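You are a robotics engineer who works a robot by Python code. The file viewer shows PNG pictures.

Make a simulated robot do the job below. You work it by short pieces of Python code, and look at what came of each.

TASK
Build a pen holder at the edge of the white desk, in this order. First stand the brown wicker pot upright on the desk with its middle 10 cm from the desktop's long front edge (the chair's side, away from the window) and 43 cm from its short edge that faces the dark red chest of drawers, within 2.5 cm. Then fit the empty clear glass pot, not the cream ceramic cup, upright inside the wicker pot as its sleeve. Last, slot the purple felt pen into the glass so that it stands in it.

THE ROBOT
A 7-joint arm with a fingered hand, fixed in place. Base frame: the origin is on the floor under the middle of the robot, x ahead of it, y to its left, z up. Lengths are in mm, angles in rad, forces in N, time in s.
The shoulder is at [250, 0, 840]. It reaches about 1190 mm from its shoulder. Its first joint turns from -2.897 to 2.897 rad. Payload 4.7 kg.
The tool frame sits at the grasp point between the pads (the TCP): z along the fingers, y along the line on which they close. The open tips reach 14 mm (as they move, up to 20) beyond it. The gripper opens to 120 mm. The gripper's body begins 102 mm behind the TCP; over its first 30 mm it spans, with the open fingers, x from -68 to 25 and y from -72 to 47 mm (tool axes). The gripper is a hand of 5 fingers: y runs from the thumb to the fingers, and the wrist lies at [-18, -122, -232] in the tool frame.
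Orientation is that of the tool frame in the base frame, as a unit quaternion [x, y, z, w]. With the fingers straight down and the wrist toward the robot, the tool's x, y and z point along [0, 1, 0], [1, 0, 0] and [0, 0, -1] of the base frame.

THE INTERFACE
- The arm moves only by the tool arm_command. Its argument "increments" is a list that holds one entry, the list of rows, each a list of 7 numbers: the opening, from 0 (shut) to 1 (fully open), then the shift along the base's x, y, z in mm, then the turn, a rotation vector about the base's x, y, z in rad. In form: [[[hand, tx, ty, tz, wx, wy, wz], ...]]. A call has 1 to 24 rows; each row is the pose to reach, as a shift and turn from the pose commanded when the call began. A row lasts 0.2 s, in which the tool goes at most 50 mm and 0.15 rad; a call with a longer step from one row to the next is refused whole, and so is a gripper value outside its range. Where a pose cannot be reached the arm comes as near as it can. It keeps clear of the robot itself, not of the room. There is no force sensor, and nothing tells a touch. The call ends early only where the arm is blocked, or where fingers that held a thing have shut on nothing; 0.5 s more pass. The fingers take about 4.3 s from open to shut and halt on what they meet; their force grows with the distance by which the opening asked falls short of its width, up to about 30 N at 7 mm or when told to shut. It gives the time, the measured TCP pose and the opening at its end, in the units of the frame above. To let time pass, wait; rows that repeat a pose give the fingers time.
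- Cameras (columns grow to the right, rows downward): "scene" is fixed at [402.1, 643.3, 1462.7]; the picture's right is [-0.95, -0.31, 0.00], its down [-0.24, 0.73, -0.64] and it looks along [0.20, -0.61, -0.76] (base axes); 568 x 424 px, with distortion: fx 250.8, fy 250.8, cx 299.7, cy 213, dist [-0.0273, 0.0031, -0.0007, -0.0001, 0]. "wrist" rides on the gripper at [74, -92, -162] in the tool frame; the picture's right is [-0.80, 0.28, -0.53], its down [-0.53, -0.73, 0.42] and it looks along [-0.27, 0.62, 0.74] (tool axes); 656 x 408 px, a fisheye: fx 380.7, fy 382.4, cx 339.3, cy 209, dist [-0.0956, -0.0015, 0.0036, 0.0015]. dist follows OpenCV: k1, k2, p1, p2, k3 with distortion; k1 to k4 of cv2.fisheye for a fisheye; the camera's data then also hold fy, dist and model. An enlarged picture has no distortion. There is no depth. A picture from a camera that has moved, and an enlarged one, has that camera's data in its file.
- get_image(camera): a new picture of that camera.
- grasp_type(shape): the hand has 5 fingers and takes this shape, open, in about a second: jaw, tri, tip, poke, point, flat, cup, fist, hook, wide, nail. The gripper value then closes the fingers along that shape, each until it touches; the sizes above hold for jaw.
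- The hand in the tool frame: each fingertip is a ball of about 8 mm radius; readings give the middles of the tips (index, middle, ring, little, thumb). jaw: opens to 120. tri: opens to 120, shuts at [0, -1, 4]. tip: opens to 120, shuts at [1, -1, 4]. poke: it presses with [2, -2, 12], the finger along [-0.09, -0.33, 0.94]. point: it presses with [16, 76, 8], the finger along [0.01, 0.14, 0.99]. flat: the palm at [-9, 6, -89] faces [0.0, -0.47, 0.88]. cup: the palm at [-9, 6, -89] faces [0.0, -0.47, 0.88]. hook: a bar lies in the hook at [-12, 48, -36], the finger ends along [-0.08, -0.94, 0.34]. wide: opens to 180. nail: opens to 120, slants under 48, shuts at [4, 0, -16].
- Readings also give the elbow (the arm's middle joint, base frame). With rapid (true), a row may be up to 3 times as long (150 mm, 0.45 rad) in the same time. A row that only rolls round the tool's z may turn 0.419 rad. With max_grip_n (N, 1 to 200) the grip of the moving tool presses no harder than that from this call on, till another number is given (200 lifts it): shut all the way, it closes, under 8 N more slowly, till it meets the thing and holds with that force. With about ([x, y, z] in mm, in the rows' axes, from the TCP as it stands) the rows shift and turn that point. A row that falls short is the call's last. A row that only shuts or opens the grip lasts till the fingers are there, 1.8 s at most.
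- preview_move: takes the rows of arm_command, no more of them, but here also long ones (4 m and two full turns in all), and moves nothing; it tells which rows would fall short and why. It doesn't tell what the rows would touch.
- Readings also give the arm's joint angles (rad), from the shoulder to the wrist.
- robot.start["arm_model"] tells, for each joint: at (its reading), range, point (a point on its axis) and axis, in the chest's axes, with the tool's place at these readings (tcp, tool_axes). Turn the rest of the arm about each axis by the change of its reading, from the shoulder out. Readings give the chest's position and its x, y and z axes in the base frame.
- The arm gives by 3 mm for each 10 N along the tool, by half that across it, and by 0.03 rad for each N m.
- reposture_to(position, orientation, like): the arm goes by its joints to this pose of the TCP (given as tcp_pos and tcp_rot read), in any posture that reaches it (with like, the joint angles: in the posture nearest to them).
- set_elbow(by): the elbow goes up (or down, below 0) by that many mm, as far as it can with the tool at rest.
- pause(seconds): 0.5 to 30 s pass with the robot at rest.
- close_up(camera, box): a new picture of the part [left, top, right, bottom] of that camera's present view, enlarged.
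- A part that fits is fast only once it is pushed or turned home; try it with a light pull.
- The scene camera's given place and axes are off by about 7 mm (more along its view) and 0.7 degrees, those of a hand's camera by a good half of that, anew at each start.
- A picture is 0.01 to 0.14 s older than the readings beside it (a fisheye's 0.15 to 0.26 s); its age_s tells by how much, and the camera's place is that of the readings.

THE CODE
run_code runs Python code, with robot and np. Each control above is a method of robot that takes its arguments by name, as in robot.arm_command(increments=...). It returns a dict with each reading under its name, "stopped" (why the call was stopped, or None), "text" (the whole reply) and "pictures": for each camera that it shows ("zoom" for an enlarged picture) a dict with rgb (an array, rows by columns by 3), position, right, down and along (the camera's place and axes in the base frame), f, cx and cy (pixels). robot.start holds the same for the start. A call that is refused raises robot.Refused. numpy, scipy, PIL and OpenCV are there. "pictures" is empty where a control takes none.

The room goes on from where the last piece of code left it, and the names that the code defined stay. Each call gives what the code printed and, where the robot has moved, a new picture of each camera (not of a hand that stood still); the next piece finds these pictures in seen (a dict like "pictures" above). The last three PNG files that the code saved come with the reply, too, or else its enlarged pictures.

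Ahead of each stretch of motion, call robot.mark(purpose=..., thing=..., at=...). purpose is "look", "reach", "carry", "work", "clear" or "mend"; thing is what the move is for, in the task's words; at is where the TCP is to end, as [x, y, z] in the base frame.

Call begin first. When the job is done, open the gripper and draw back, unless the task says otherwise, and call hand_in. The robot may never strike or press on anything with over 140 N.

Request:
begin()

```text
The code runs in /workdir/runs/start0.
time_s: 0.0
tcp_pos: [586.6, -249.9, 969.5]
tcp_rot: [0.707, 0.707, -0.001, 0.0]
opening: 119.4
shape: jaw
fingertips: [[7.3, 67.8, 3.3], [-12.2, 68.2, 5.3], [-32.7, 69.3, 0.1], [-51.5, 67.3, -21.9], [0.4, -69.4, 2.7]]
joint angles: [0.892, -0.463, 0.408, 1.962, 0.641, 0.901, -1.213]
elbow: [200.2, 60.9, 1305.8]
chest position: [250.6, -1.1, 840.4]
chest axes: [[1.0, 0.0004, -0.0001], [-0.0004, 1.0, 0.0], [0.0001, 0.0, 1.0]]
at 0 s; pictures: scene, wrist
```

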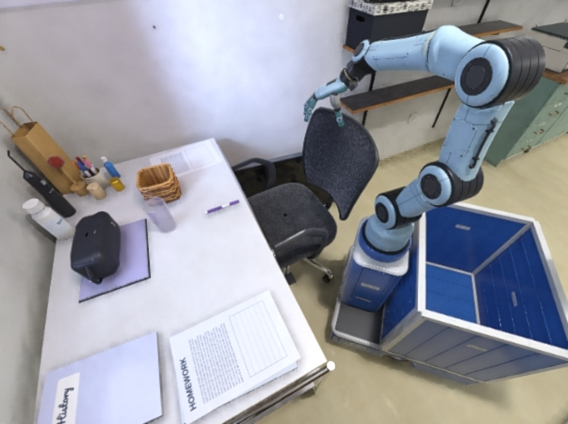

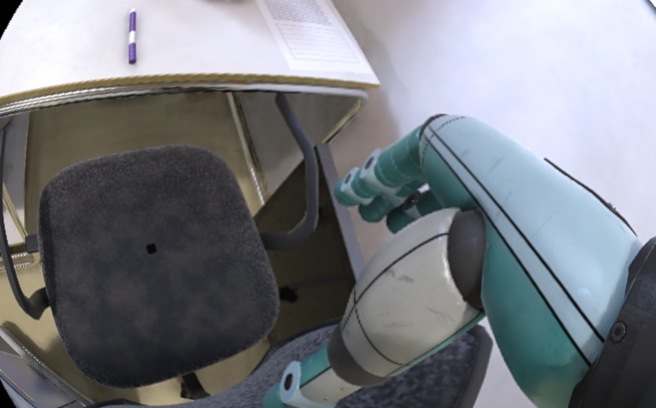

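```python
from PIL import Image
print(robot.start.keys())
for k,v in robot.start.items():
    if k not in('pictures','text'): print(k,v)
for c,p in robot.start['pictures'].items():
    print(c,{k:v for k,v in p.items() if k!='rgb'})
r=robot.close_up(camera='scene',box=[110,130,260,245])
z1=r['pictures']['zoom']
print({k:v for k,v in z1.items() if k!='rgb'}, z1['rgb'].shape)
Image.fromarray(z1['rgb']).save('z1.png')
Image.fromarray(robot.start['pictures']['scene']['rgb']).resize((1420,1060),Image.LANCZOS).save('s0.png')
Image.fromarray(robot.start['pictures']['wrist']['rgb']).resize((1312,816),Image.LANCZOS).save('w0.png')
```

```text
dict_keys(['stopped', 'text', 'time_s', 'tcp_pos', 'tcp_rot', 'opening', 'shape', 'fingertips', 'joint angles', 'elbow', 'chest position', 'chest axes', 'pictures', 'arm_model'])
stopped None
time_s 0.0
tcp_pos [586.6, -249.9, 969.5]
tcp_rot [0.707, 0.707, -0.001, 0.0]
opening 119.4
shape jaw
fingertips [[7.3, 67.8, 3.3], [-12.2, 68.2, 5.3], [-32.7, 69.3, 0.1], [-51.5, 67.3, -21.9], [0.4, -69.4, 2.7]]
joint angles [0.892, -0.463, 0.408, 1.962, 0.641, 0.901, -1.213]
elbow [200.2, 60.9, 1305.8]
chest position [250.6, -1.1, 840.4]
chest axes [[1.0, 0.0004, -0.0001], [-0.0004, 1.0, 0.0], [0.0001, 0.0, 1.0]]
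arm_model {'at': [0.89186, -0.46269, 0.40788, 1.96262, 0.64036, 0.90129, -1.2137], 'range': [[-2.86234, 2.86234], [-1.46608, 2.05949], [-0.45379, 1.65806], [0.03491, 2.56563], [-2.86234, 2.86234], [-2.00713, 2.00713], [-3.00197, 3.00197]], 'point': [[-0.1, 0.0, -159.9], [-0.1, 0.0, 0.1], [-68.4, 84.7, 218.3], [-50.2, 62.0, 464.0], [40.7, -50.5, 458.4], [214.9, -266.5, 361.2], [257.1, -266.5, 305.3]], 'axis': [[0.0001, 0.0, -1.0], [0.7782, 0.628, 0.0001], [0.7782, 0.628, 0.0001], [0.7782, 0.628, 0.0001], [0.5927, -0.7344, -0.3306], [0.7481, 0.3498, 0.5639], [0.6019, 0.0002, -0.7986]], 'slides': [False, False, False, False, False, False, False], 'tcp': [337.4, -248.6, 128.9], 'tool_axes': [[-0.0004, 1.0, 0.0], [1.0, 0.0004, 0.0001], [0.0001, 0.0, -1.0]]}
scene {'position': array([ 402.1,  643.3, 1462.7]), 'right': array([-0.9508, -0.3098,  0.    ]), 'down': array([-0.2369,  0.727 , -0.6445]), 'along': array([ 0.1997, -0.6128, -0.7646]), 'f': 250.8, 'cx': 299.7, 'cy': 213.0, 'fy': 250.8, 'dist': array([-0.0273,  0.0031, -0.0007, -0.0001,  0.    ]), 'model': 'radial', 'age_s': 0.065}
wrist {'position': array([ 496. , -173.7, 1130.6]), 'right': array([ 0.279 , -0.8037,  0.5256]), 'down': array([-0.7327, -0.5319, -0.4243]), 'along': array([ 0.6207, -0.2668, -0.7373]), 'f': 380.7, 'cx': 339.3, 'cy': 209.0, 'fy': 382.4, 'dist': array([-0.0956, -0.0015,  0.0036,  0.0015]), 'model': 'fisheye', 'age_s': 0.205}
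{'position': array([ 402.1,  643.3, 1462.7]), 'right': array([-0.9508, -0.3098,  0.    ]), 'down': array([-0.2369,  0.727 , -0.6445]), 'along': array([ 0.1997, -0.6128, -0.7646]), 'f': 903.5, 'cx': 703.0, 'cy': 303.6, 'age_s': 0.065} (421, 568, 3)
at 0 s; pictures: z1.png, s0.png, w0.png
```

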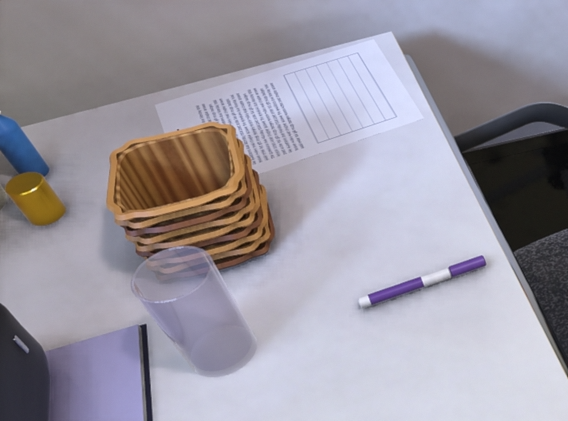

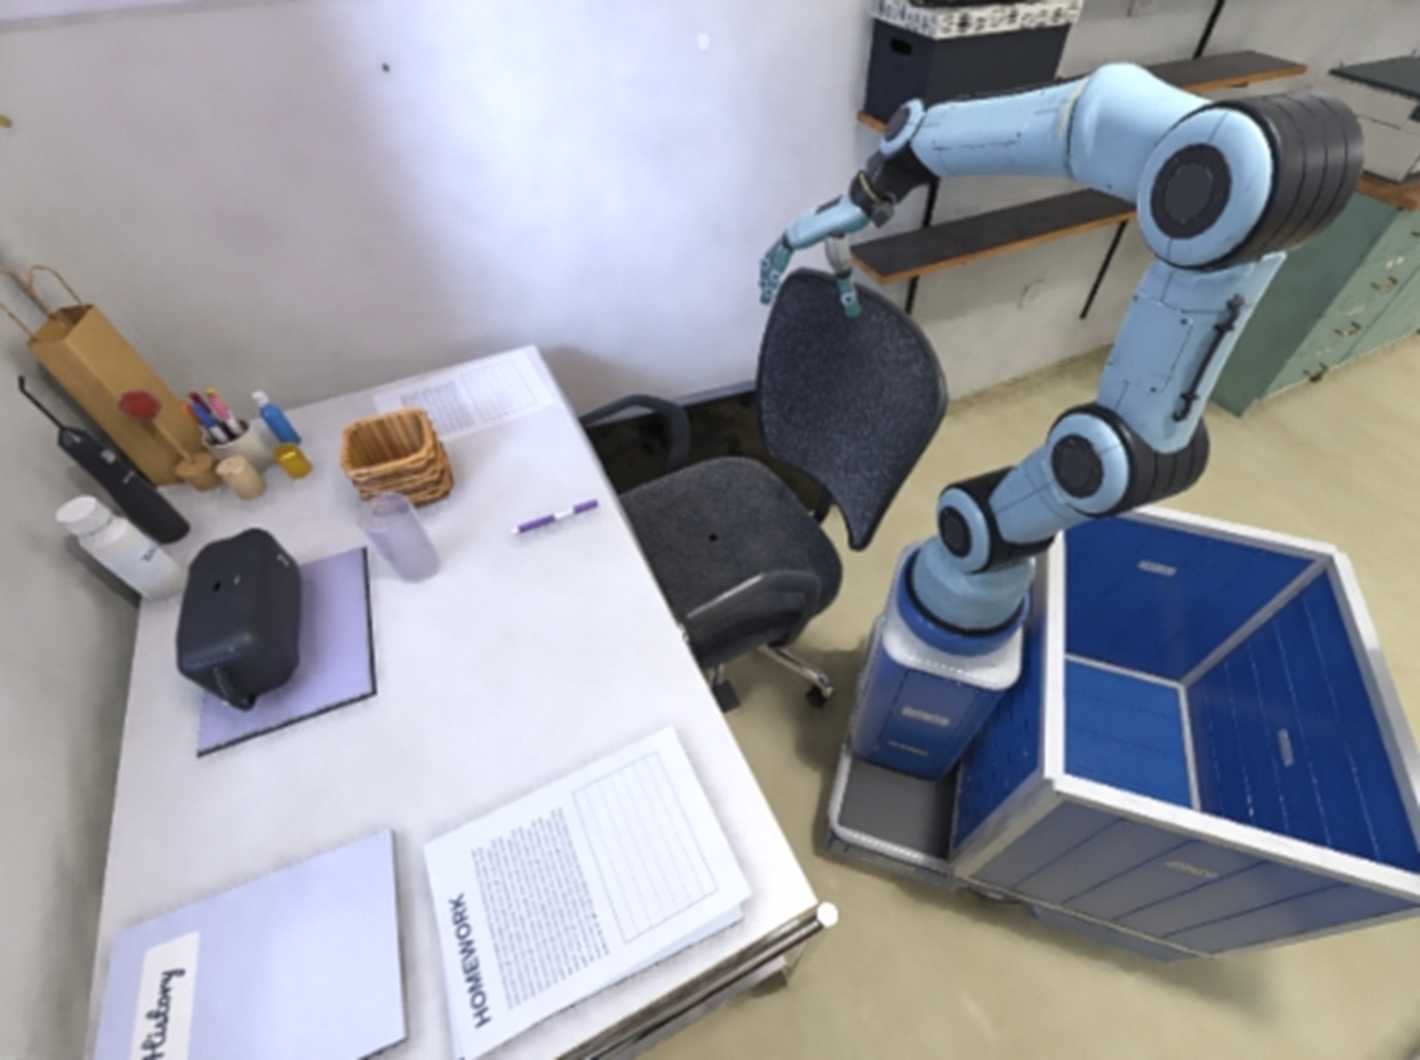

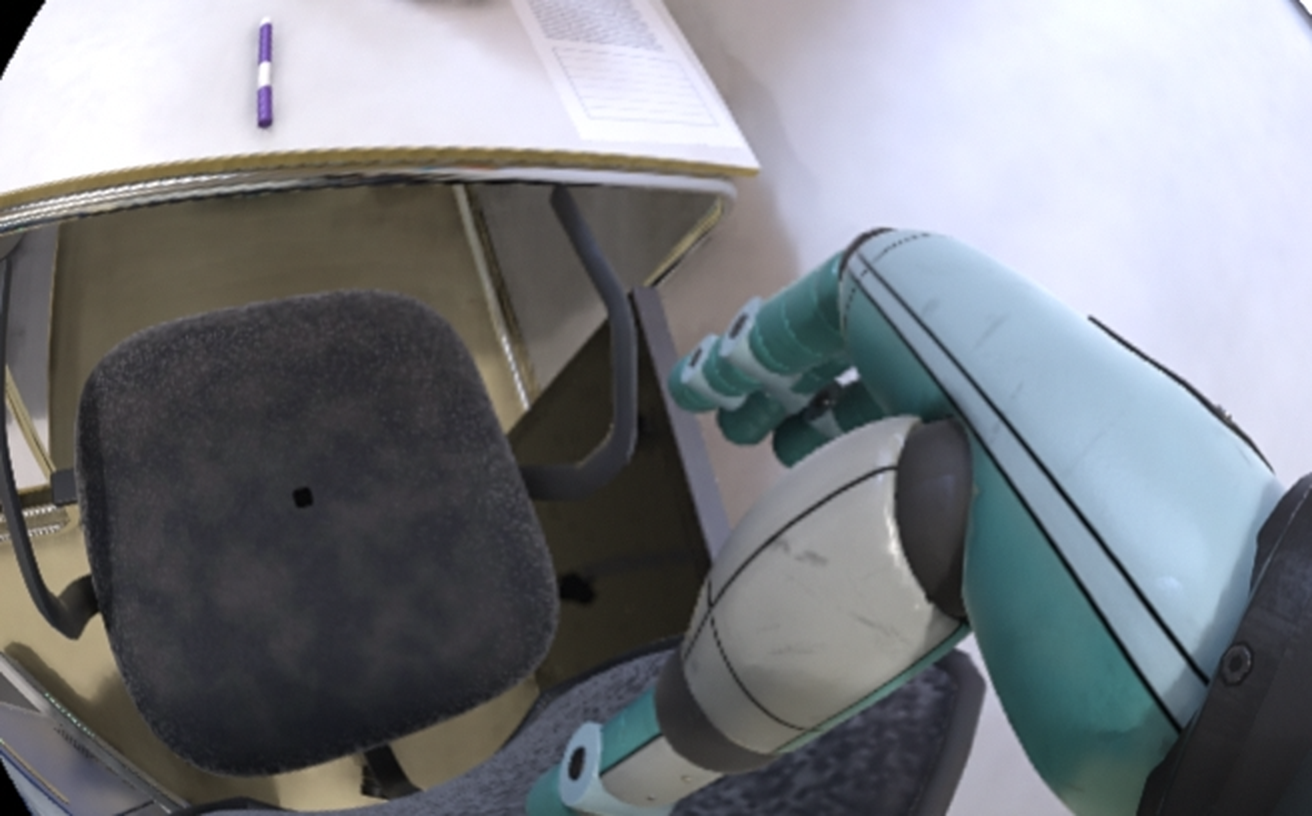

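```python
import cv2
from scipy.spatial.transform import Rotation as Rot
from scipy.optimize import least_squares
np.set_printoptions(precision=3,suppress=True,linewidth=160)
def ray(p,u,v):
    fy=p.get('fy',p['f'])
    K=np.array([[p['f'],0,p['cx']],[0,fy,p['cy']],[0,0,1.]])
    pt=np.array([[[u,v]]],float)
    m=p.get('model')
    if m=='fisheye': x,y=cv2.fisheye.undistortPoints(pt,K,np.array(p['dist'],float))[0,0]
    elif m=='radial': x,y=cv2.undistortPoints(pt,K,np.array(p['dist'],float))[0,0]
    else: x,y=(u-p['cx'])/p['f'],(v-p['cy'])/fy
    d=x*np.array(p['right'])+y*np.array(p['down'])+np.array(p['along'])
    return np.array(p['position'],float),d/np.linalg.norm(d)
def proj(p,X):
    X=np.atleast_2d(np.array(X,float))-p['position']
    c=np.stack([X@p['right'],X@p['down'],X@p['along']],1)
    fy=p.get('fy',p['f'])
    K=np.array([[p['f'],0,p['cx']],[0,fy,p['cy']],[0,0,1.]])
    m=p.get('model')
    if m=='fisheye': return cv2.fisheye.projectPoints(c[None],np.zeros(3),np.zeros(3),K,np.array(p['dist'],float))[0][0]
    d=np.array(p['dist'],float) if m=='radial' else np.zeros(5)
    return cv2.projectPoints(c,np.zeros(3),np.zeros(3),K,d)[0][:,0]
def onz(p,u,v,z):
    o,d=ray(p,u,v); return o+d*(z-o[2])/d[2]
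def tri(*obs):
    A=np.zeros((3,3));b=np.zeros(3);rs=[]
    for p,u,v in obs:
        o,d=ray(p,u,v);M=np.eye(3)-np.outer(d,d);A+=M;b+=M@o;rs.append((o,M))
    X=np.linalg.solve(A,b)
    return X,[round(float(np.linalg.norm(M@(X-o))),1) for o,M in rs]
def zoom(cam,box,name=None,s=2):
    z=robot.close_up(camera=cam,box=box)['pictures']['zoom']
    if name:
        im=Image.fromarray(z['rgb']); im.resize((im.width*s,im.height*s),Image.LANCZOS).save(name)
    return z
S0=robot.start['pictures']['scene'];W0=robot.start['pictures']['wrist']
print('pen tip',tri((z1,360,303),(W0,132.5,9)))
print('pen end',tri((z1,485,261),(W0,132.2,62)))
print('corner',tri((z1,391,32),(W0,379.5,84.5)))
za=zoom('scene',[200,120,320,210],'za.png')
zb=zoom('scene',[230,320,370,424],'zb.png')
zc=zoom('scene',[440,0,568,170],'zc.png')
```

```text
pen tip (array([941.335, 168.457, 734.394]), [3.9, 3.9])
pen end (array([845.235,  69.729, 729.172]), [2.9, 2.9])
corner (array([1188.163, -306.087,  718.21 ]), [3.4, 3.4])
at 0 s; pictures: za.png, zb.png, zc.png
```

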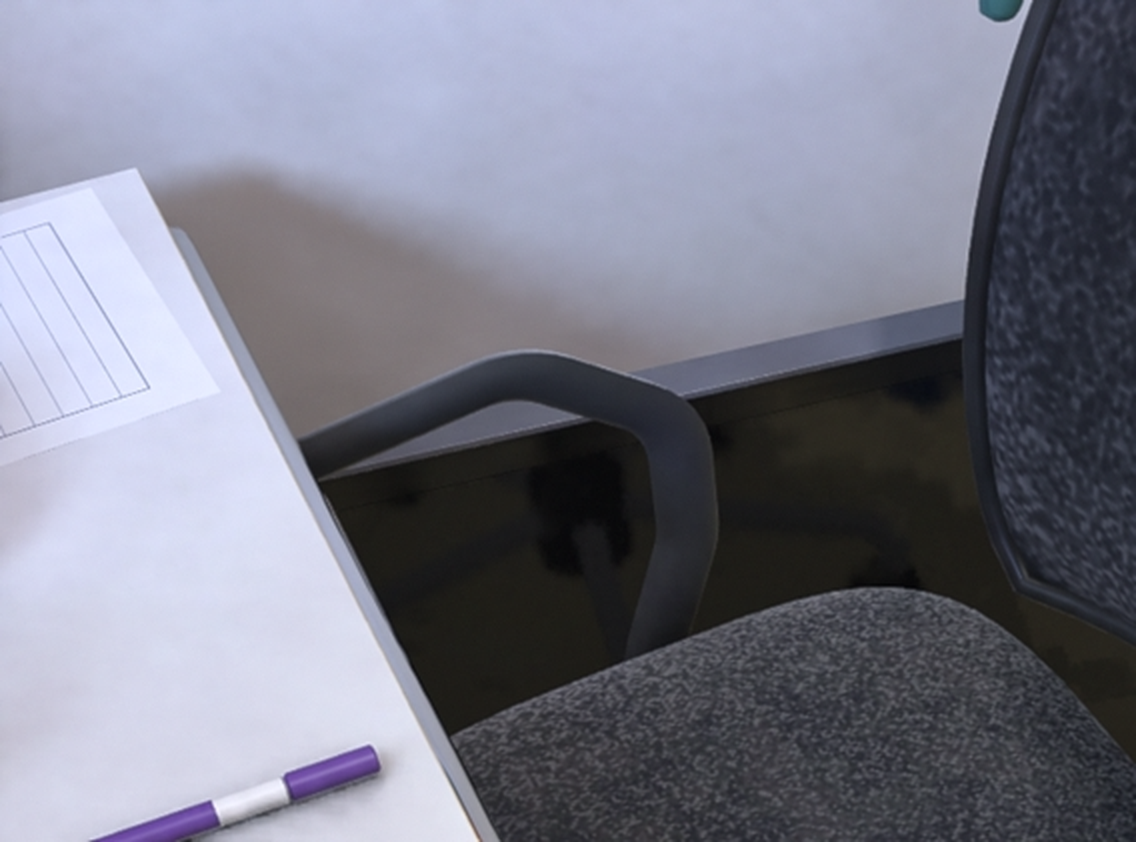

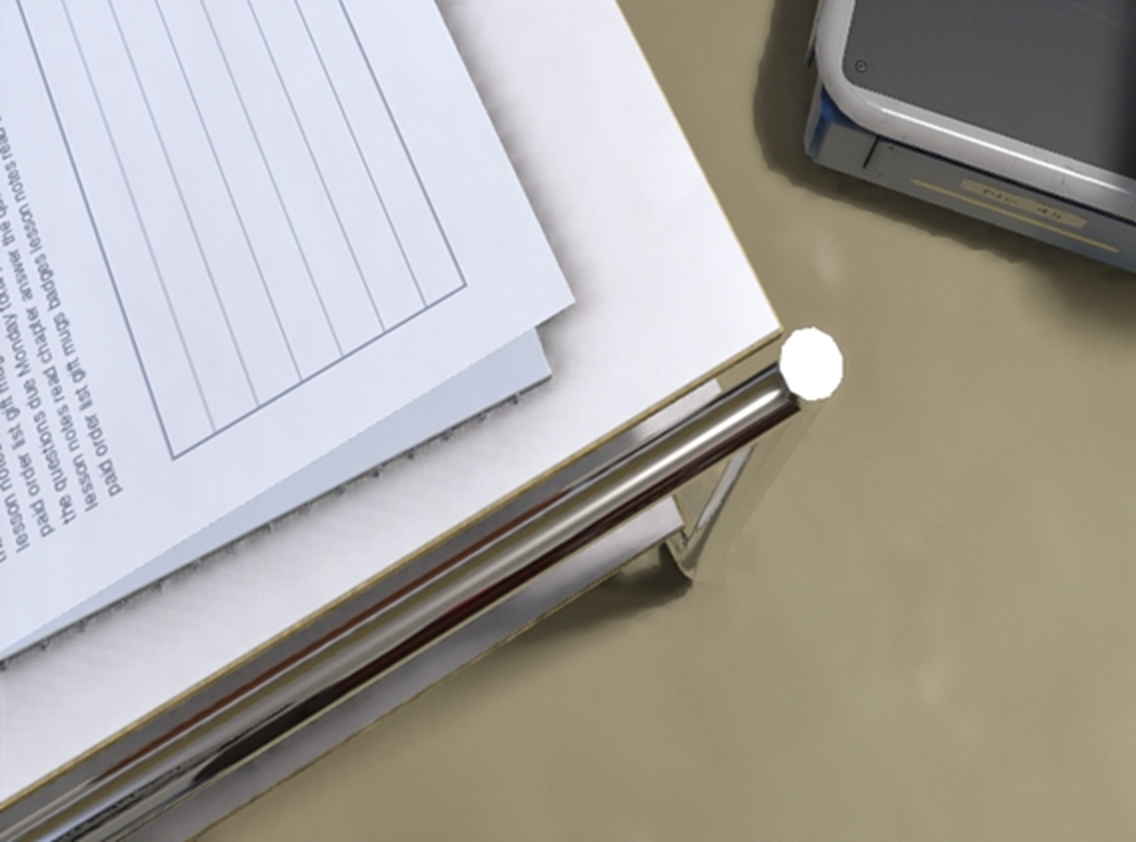

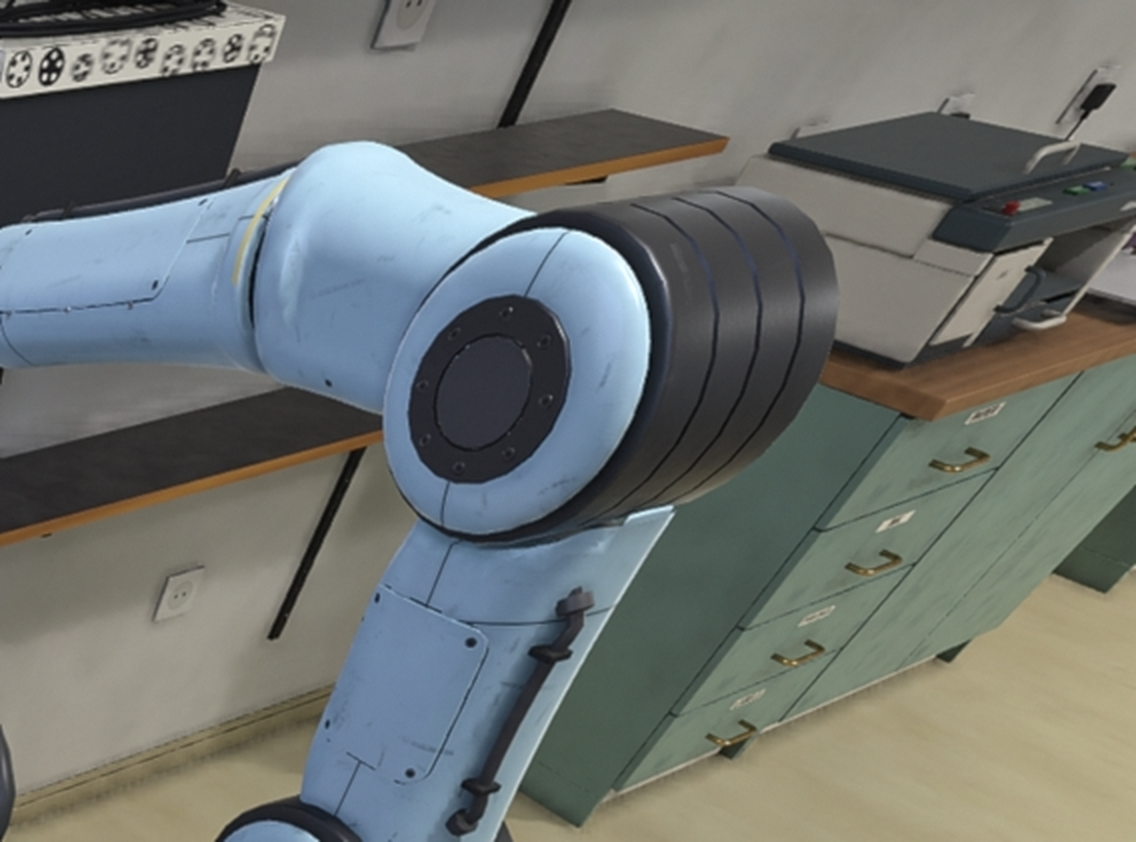

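```python
ZD=723
for zd in (715,723,730):
    A=onz(zb,780/2,329/2,zd);B=onz(za,136/2,168/2,zd);C=onz(zb,0,803/2,zd);D=onz(zb,617/2,0,zd)
    e1=(B-A);L=np.linalg.norm(e1);e1/=L;e2=(C-A)/np.linalg.norm(C-A)
    print(zd,A,B,L,e1,e2,e1@e2,(D-A)/np.linalg.norm(D-A))
    n=np.array([-e1[1],e1[0],0]);print(' target',A+430*e1+100*n)
def topview(p,z,x0,x1,y0,y1,s=1.0):
    xs=np.arange(x1,x0,-1/s);ys=np.arange(y1,y0,-1/s)
    X,Y=np.meshgrid(xs,ys,indexing='ij')
    P=np.stack([X.ravel(),Y.ravel(),np.full(X.size,z)],1)
    uv=proj(p,P).reshape(X.shape+(2,)).astype(np.float32)
    im=cv2.remap(p['rgb'],uv[...,0],uv[...,1],cv2.INTER_CUBIC)
    im=np.ascontiguousarray(im)
    for x in range(int(np.ceil(x0/100))*100,x1,100):
        r=int((x1-x)*s);cv2.line(im,(0,r),(im.shape[1],r),(255,0,0),1);cv2.putText(im,str(x),(2,r-2),0,.45,(255,0,0))
    for y in range(int(np.ceil(y0/100))*100,y1,100):
        c=int((y1-y)*s);cv2.line(im,(c,0),(c,im.shape[0]),(255,0,0),1);cv2.putText(im,str(y),(c+2,12),0,.45,(255,0,0))
    return im
Image.fromarray(topview(S0,ZD,300,1700,-400,1000,.7)).save('top.png')
zp=zoom('scene',[120,155,200,215],'zp.png')
zg=zoom('scene',[125,185,197,239],'zg.png')
```

```text
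715 [371.991 505.269 715.   ] [1187.355 -306.935  715.   ] 1150.8670922887106 [ 0.708 -0.706  0.   ] [0.707 0.708 0.   ] 0.0011609959902259325 [ 0.702 -0.712  0.   ]
 target [747.21  272.652 715.   ]
723 [372.313 506.746 723.   ] [1178.954 -296.768  723.   ] 1138.5534146930042 [ 0.708 -0.706  0.   ] [ 0.707  0.708 -0.   ] 0.0011609959902256974 [ 0.702 -0.712  0.   ]
 target [747.532 274.129 723.   ]
730 [372.595 508.038 730.   ] [1171.602 -287.872  730.   ] 1127.7789467967611 [ 0.708 -0.706  0.   ] [0.707 0.708 0.   ] 0.001160995990225854 [ 0.702 -0.712  0.   ]
 target [747.814 275.421 730.   ]
at 0 s; pictures: top.png, zp.png, zg.png
```

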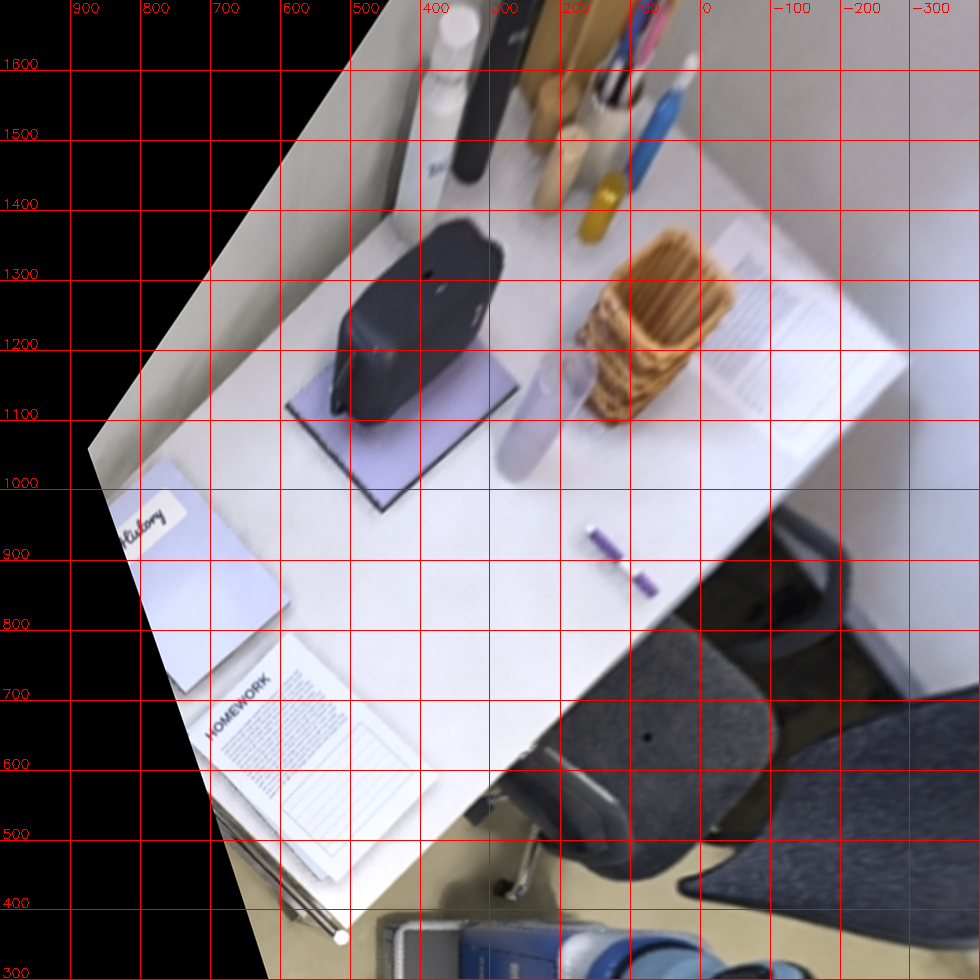

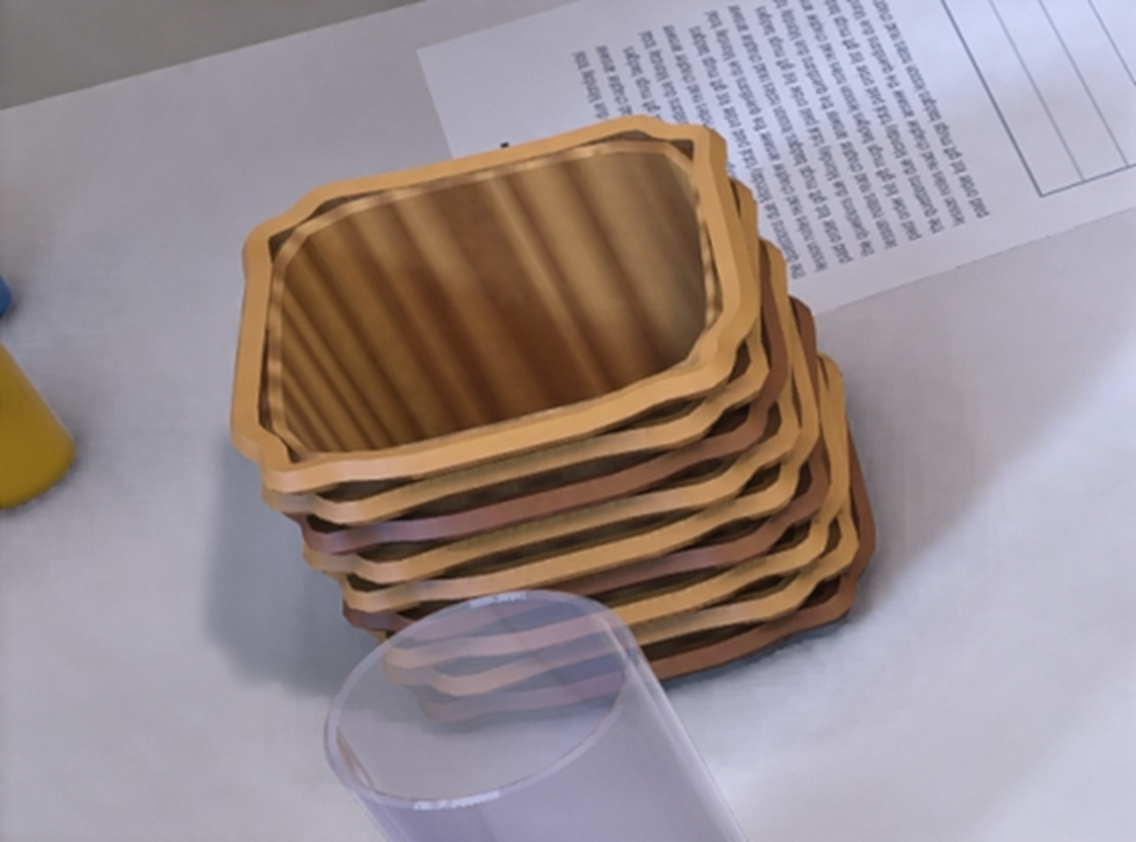

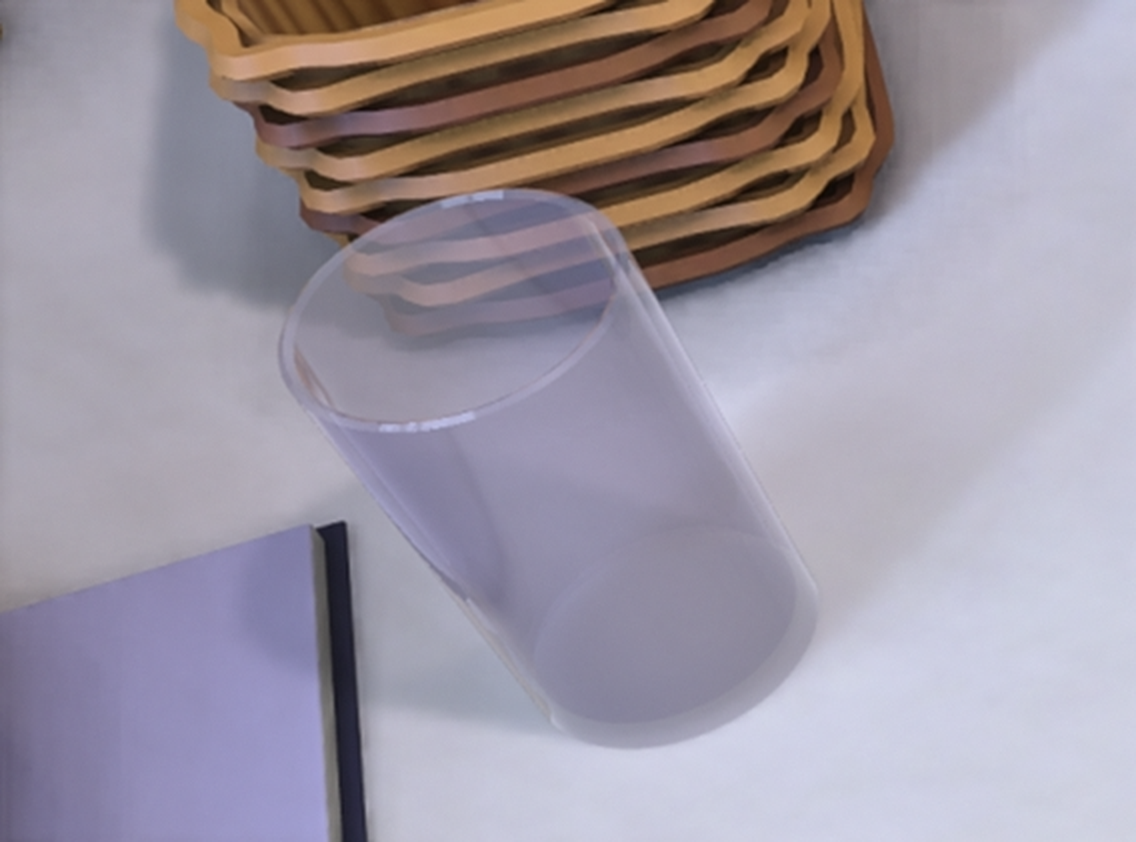

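```python
def P2(p,pts,z,s=2): return np.array([onz(p,(u+.5)/s-.5,(v+.5)/s-.5,z) for u,v in pts])
grim=[(279,350),(300,292),(380,222),(500,188),(560,194),(610,225),(625,265),(590,345),(530,392),(470,420),(400,432),(330,420),(295,393)]
gbot=[(555,728),(630,748),(700,737),(770,698),(810,645),(819,605)]
def f(x):
    return np.r_[np.linalg.norm(P2(zg,grim,ZD+x[3])[:,:2]-x[:2],axis=1)-x[2],np.linalg.norm(P2(zg,gbot,ZD)[:,:2]-x[:2],axis=1)-x[4]]
s=least_squares(f,[1050,260,35,110,33]);print(s.x,s.fun)
E1=np.array([1,-1,0])/2**.5;E2=np.array([1,1,0])/2**.5
def dk(P): P=np.atleast_2d(P);return np.stack([P@E1,P@E2],1)
prim=[(231,425),(245,245),(320,187),(480,152),(640,115),(722,135),(755,300),(725,365),(600,412),(420,457),(275,475)]
pin=[(280,400),(285,280),(340,215),(500,175),(640,150),(695,190),(708,320),(680,365),(520,420),(330,453)]
pbot=[(430,720),(470,722),(660,680),(760,648),(840,620),(875,545)]
print('bot',dk(P2(zp,pbot,ZD+2)))
for h in (85,95,105):
    print(h,dk(P2(zp,prim,ZD+h)).T,'\n',dk(P2(zp,pin,ZD+h)).T)
```

```text
[1042.367  263.419   35.321  119.248   32.619] [-0.264 -0.071  0.621  0.231 -0.04  -0.363 -0.341 -0.034  0.023  0.587  0.374 -0.145 -0.58   0.291 -0.566  0.047  0.441 -0.074 -0.139]
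bot [[684.172 972.284]
 [678.194 962.21 ]
 [670.611 911.629]
 [670.611 883.946]
 [671.605 861.305]
 [698.55  846.65 ]]
85 [[727.631 806.647 824.531 820.295 816.957 796.165 715.83  691.577 687.396 690.889 701.174]
 [982.969 973.886 952.438 909.021 864.58  844.265 847.287 859.036 892.498 938.3   973.841]] 
 [[732.284 785.16  808.454 806.491 799.898 773.559 713.083 697.235 693.969 703.598]
 [970.234 964.908 948.388 905.012 866.882 855.172 860.403 870.164 912.415 959.871]]
95 [[713.912 791.721 809.332 805.161 801.873 781.399 702.291 678.409 674.291 677.731 687.859]
 [979.245 970.302 949.182 906.427 862.665 842.66  845.636 857.206 890.156 935.26  970.257]] 
 [[718.494 770.562 793.5   791.568 785.075 759.139 699.586 683.981 680.764 690.246]
 [966.705 961.461 945.193 902.479 864.931 853.401 858.552 868.164 909.77  956.5  ]]
105 [[700.193 776.795 794.132 790.026 786.79  766.633 688.752 665.24  661.187 664.573 674.544]
 [975.522 966.717 945.925 903.833 860.75  841.055 843.985 855.376 887.815 932.219 966.673]] 
 [[704.704 755.965 778.547 776.644 770.252 744.718 686.089 670.726 667.559 676.894]
 [963.177 958.014 941.998 899.947 862.981 851.63  856.701 866.164 907.124 953.13 ]]
at 0 s; pictures: none, as the robot has not moved
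```

```python
from scipy.spatial.transform import Slerp
from scipy.interpolate import CubicSpline, PchipInterpolator
R0=Rot.from_matrix(np.array([[0,1,0],[1,0,0],[0,0,-1.]]).T)
def Rdown(yaw_deg): return Rot.from_euler('z',yaw_deg,degrees=True)*R0
cmd={'p':np.array([587.,-250.,969.5]),'R':R0,'g':1.0}
def plan(way,vmax=42,wmax=.12,p0=None,Rs=None,g0=None,blend=35,nmin=2):
    """way: list of (pos,R,g). Corner-rounded path with eased speed -> list of absolute poses"""
    P=[cmd['p'] if p0 is None else np.array(p0,float)];RR=[cmd['R'] if Rs is None else Rs];G=[cmd['g'] if g0 is None else g0]
    for p,R,g in way:
        P.append(np.array(p,float));RR.append(RR[-1] if R is None else R);G.append(G[-1] if g is None else g)
    P=np.array(P)
    seg=[max(np.linalg.norm(P[i+1]-P[i])/vmax,(RR[i+1]*RR[i].inv()).magnitude()/wmax,1e-3) for i in range(len(way))]
    S=np.r_[0,np.cumsum(seg)];T=S[-1]
    sl=Slerp(S,Rot.concatenate(RR))
    n=max(nmin,int(np.ceil(T+2)))
    while True:
        v=np.minimum(1,np.minimum(np.arange(1,n+1),np.arange(n,0,-1))/3.)
        if v.sum()>=T:break
        n+=1
    s=np.cumsum(v)/v.sum()*T;out=[]
    for si in s:
        si=min(si,T);h=min(blend/vmax,si,T-si)
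        q=np.clip(np.linspace(si-h,si+h,21),0,T)
        p=np.array([np.interp(q,S,P[:,k]).mean() for k in range(3)])
        out.append((p,sl(q).mean(),float(np.interp(si,S,G))))
    return out
def rows(poses):
    return [[float(np.clip(g,0,1))]+[float(a) for a in p-cmd['p']]+[float(a) for a in (R*cmd['R'].inv()).as_rotvec()] for p,R,g in poses]
def show(r):
    print({k:r.get(k) for k in('stopped','time_s','tcp_pos','tcp_rot','opening','fingertips','joint angles','elbow')})
def run(poses):
    global last
    for i in range(0,len(poses),24):
        ch=poses[i:i+24]
        r=robot.arm_command(increments=[rows(ch)],**extra);last=r
        if r['stopped']:
            print(r['text']);cmd['p']=np.array(r['tcp_pos']);cmd['R']=Rot.from_quat(r['tcp_rot']);return r
        cmd['p'],cmd['R'],cmd['g']=ch[-1]
    show(r);return r
extra={}
def prev(poses):
    if len(poses)>24: poses=[poses[int(i)] for i in np.linspace(0,len(poses)-1,24)]
    print(robot.preview_move(increments=[rows(poses)])['text'])
hov=np.array([1159,128,930.])-25*E2
pl=plan([(hov,Rdown(45),1)]);print(len(pl));prev(pl)
prev(plan([(hov,Rdown(45),1),([1159,128,795],None,1),([1159,128,900],None,1),([747,274,900],None,1),([747,274,795],None,1)]))
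```

```text
18
every row is in reach
fingertips at the last pose, as now bent (base frame): [[1185.0, 165.0, 925.0], [1199.0, 151.0, 924.0], [1214.0, 137.0, 929.0], [1225.0, 123.0, 951.0], [1093.0, 63.0, 926.0]]
every row is in reach
fingertips at the last pose, as now bent (base frame): [[791.0, 328.0, 790.0], [805.0, 314.0, 789.0], [820.0, 301.0, 794.0], [831.0, 287.0, 816.0], [699.0, 227.0, 791.0]]
at 0 s; pictures: scene, wrist
```

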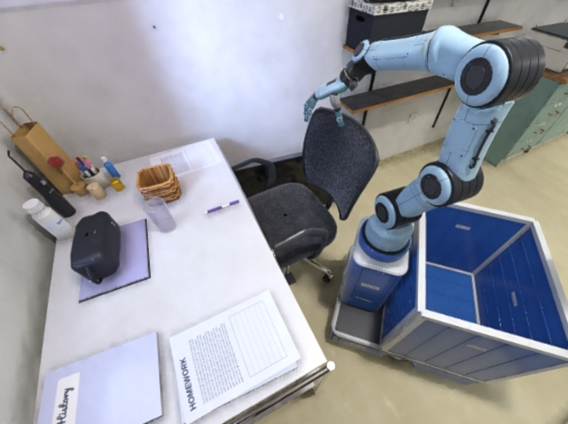

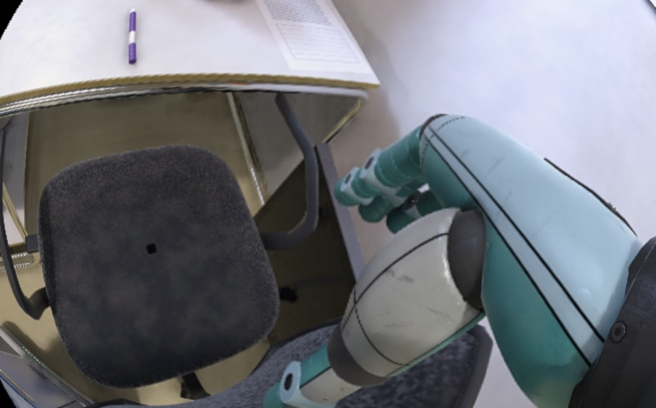

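```python
robot.mark(purpose='reach',thing='brown wicker pot',at=[1159,128,795])
hov=np.array([1159,128,930.])-45*E2
r=run(plan([(hov,Rdown(45),1)]))
r=robot.grasp_type(shape='wide');show(r)
W1=robot.get_image(camera='wrist')['pictures']['wrist'];S1=robot.get_image(camera='scene')['pictures']['scene']
def sv(p,name,s=2):
    im=Image.fromarray(p['rgb'] if isinstance(p,dict) else p); im.resize((im.width*s,im.height*s),Image.LANCZOS).save(name)
sv(W1,'w1.png')
```

```text
{'stopped': None, 'time_s': 4.2, 'tcp_pos': [1129.0, 97.2, 928.1], 'tcp_rot': [0.384, 0.923, -0.001, -0.002], 'opening': 119.7, 'fingertips': [[7.3, 67.8, 3.3], [-12.2, 68.2, 5.3], [-32.7, 69.3, 0.1], [-51.5, 67.3, -21.9], [0.4, -69.4, 2.7]], 'joint angles': [0.002, 0.707, 0.154, 0.789, 0.508, 1.066, -0.937], 'elbow': [619.8, -0.9, 1152.3]}
{'stopped': None, 'time_s': 5.2, 'tcp_pos': [1128.9, 97.1, 928.1], 'tcp_rot': [0.384, 0.923, 0.0, 0.0], 'opening': 178.5, 'fingertips': [[6.3, 96.0, -18.0], [-13.1, 96.6, -16.0], [-32.8, 97.3, -20.8], [-53.9, 91.0, -42.8], [-1.4, -98.7, -18.4]], 'joint angles': [0.002, 0.705, 0.155, 0.791, 0.511, 1.063, -0.939], 'elbow': [621.0, -0.2, 1150.8]}
at 5 s; pictures: scene, wrist, w1.png
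```

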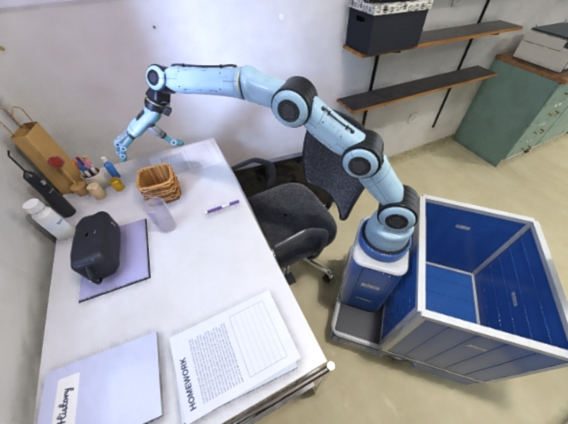

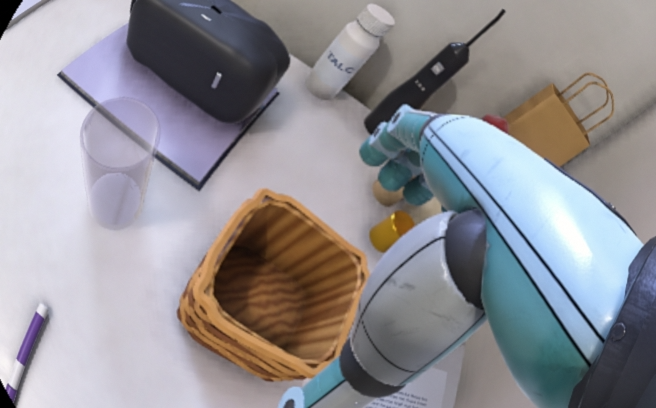

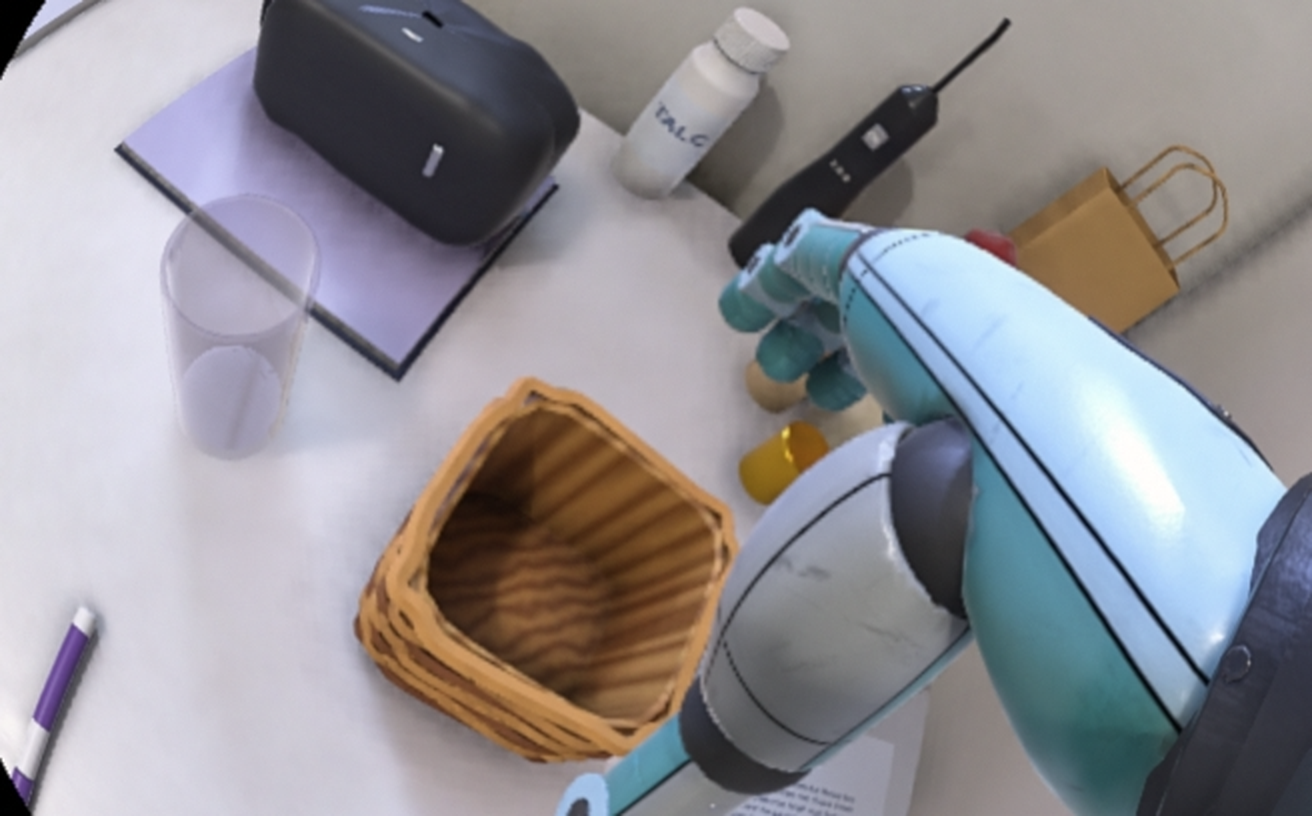

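```python
wp=zoom('wrist',[150,180,400,390],'wp.png')
wg=zoom('wrist',[40,60,290,240],'wg.png')
wn=zoom('wrist',[0,290,120,408],'wn.png')
for z in (wp,wg,wn):print({k:v for k,v in z.items() if k!='rgb'},z['rgb'].shape)
```

```text
{'position': array([1012.4,   85. , 1091. ]), 'right': array([ 0.767, -0.373,  0.522]), 'down': array([-0.145, -0.893, -0.425]), 'along': array([ 0.625,  0.251, -0.74 ]), 'f': 801.9, 'cx': 511.8, 'cy': 118.4, 'age_s': 0.203} (656, 656, 3)
{'position': array([1012.4,   85. , 1091. ]), 'right': array([ 0.767, -0.373,  0.522]), 'down': array([-0.145, -0.893, -0.425]), 'along': array([ 0.625,  0.251, -0.74 ]), 'f': 572.0, 'cx': 730.7, 'cy': 475.8, 'age_s': 0.203} (656, 656, 3)
{'position': array([1012.4,   85. , 1091. ]), 'right': array([ 0.767, -0.373,  0.522]), 'down': array([-0.145, -0.893, -0.425]), 'along': array([ 0.625,  0.251, -0.74 ]), 'f': 347.3, 'cx': 744.7, 'cy': -89.1, 'age_s': 0.203} (656, 656, 3)
at 5 s; pictures: wp.png, wg.png, wn.png
```

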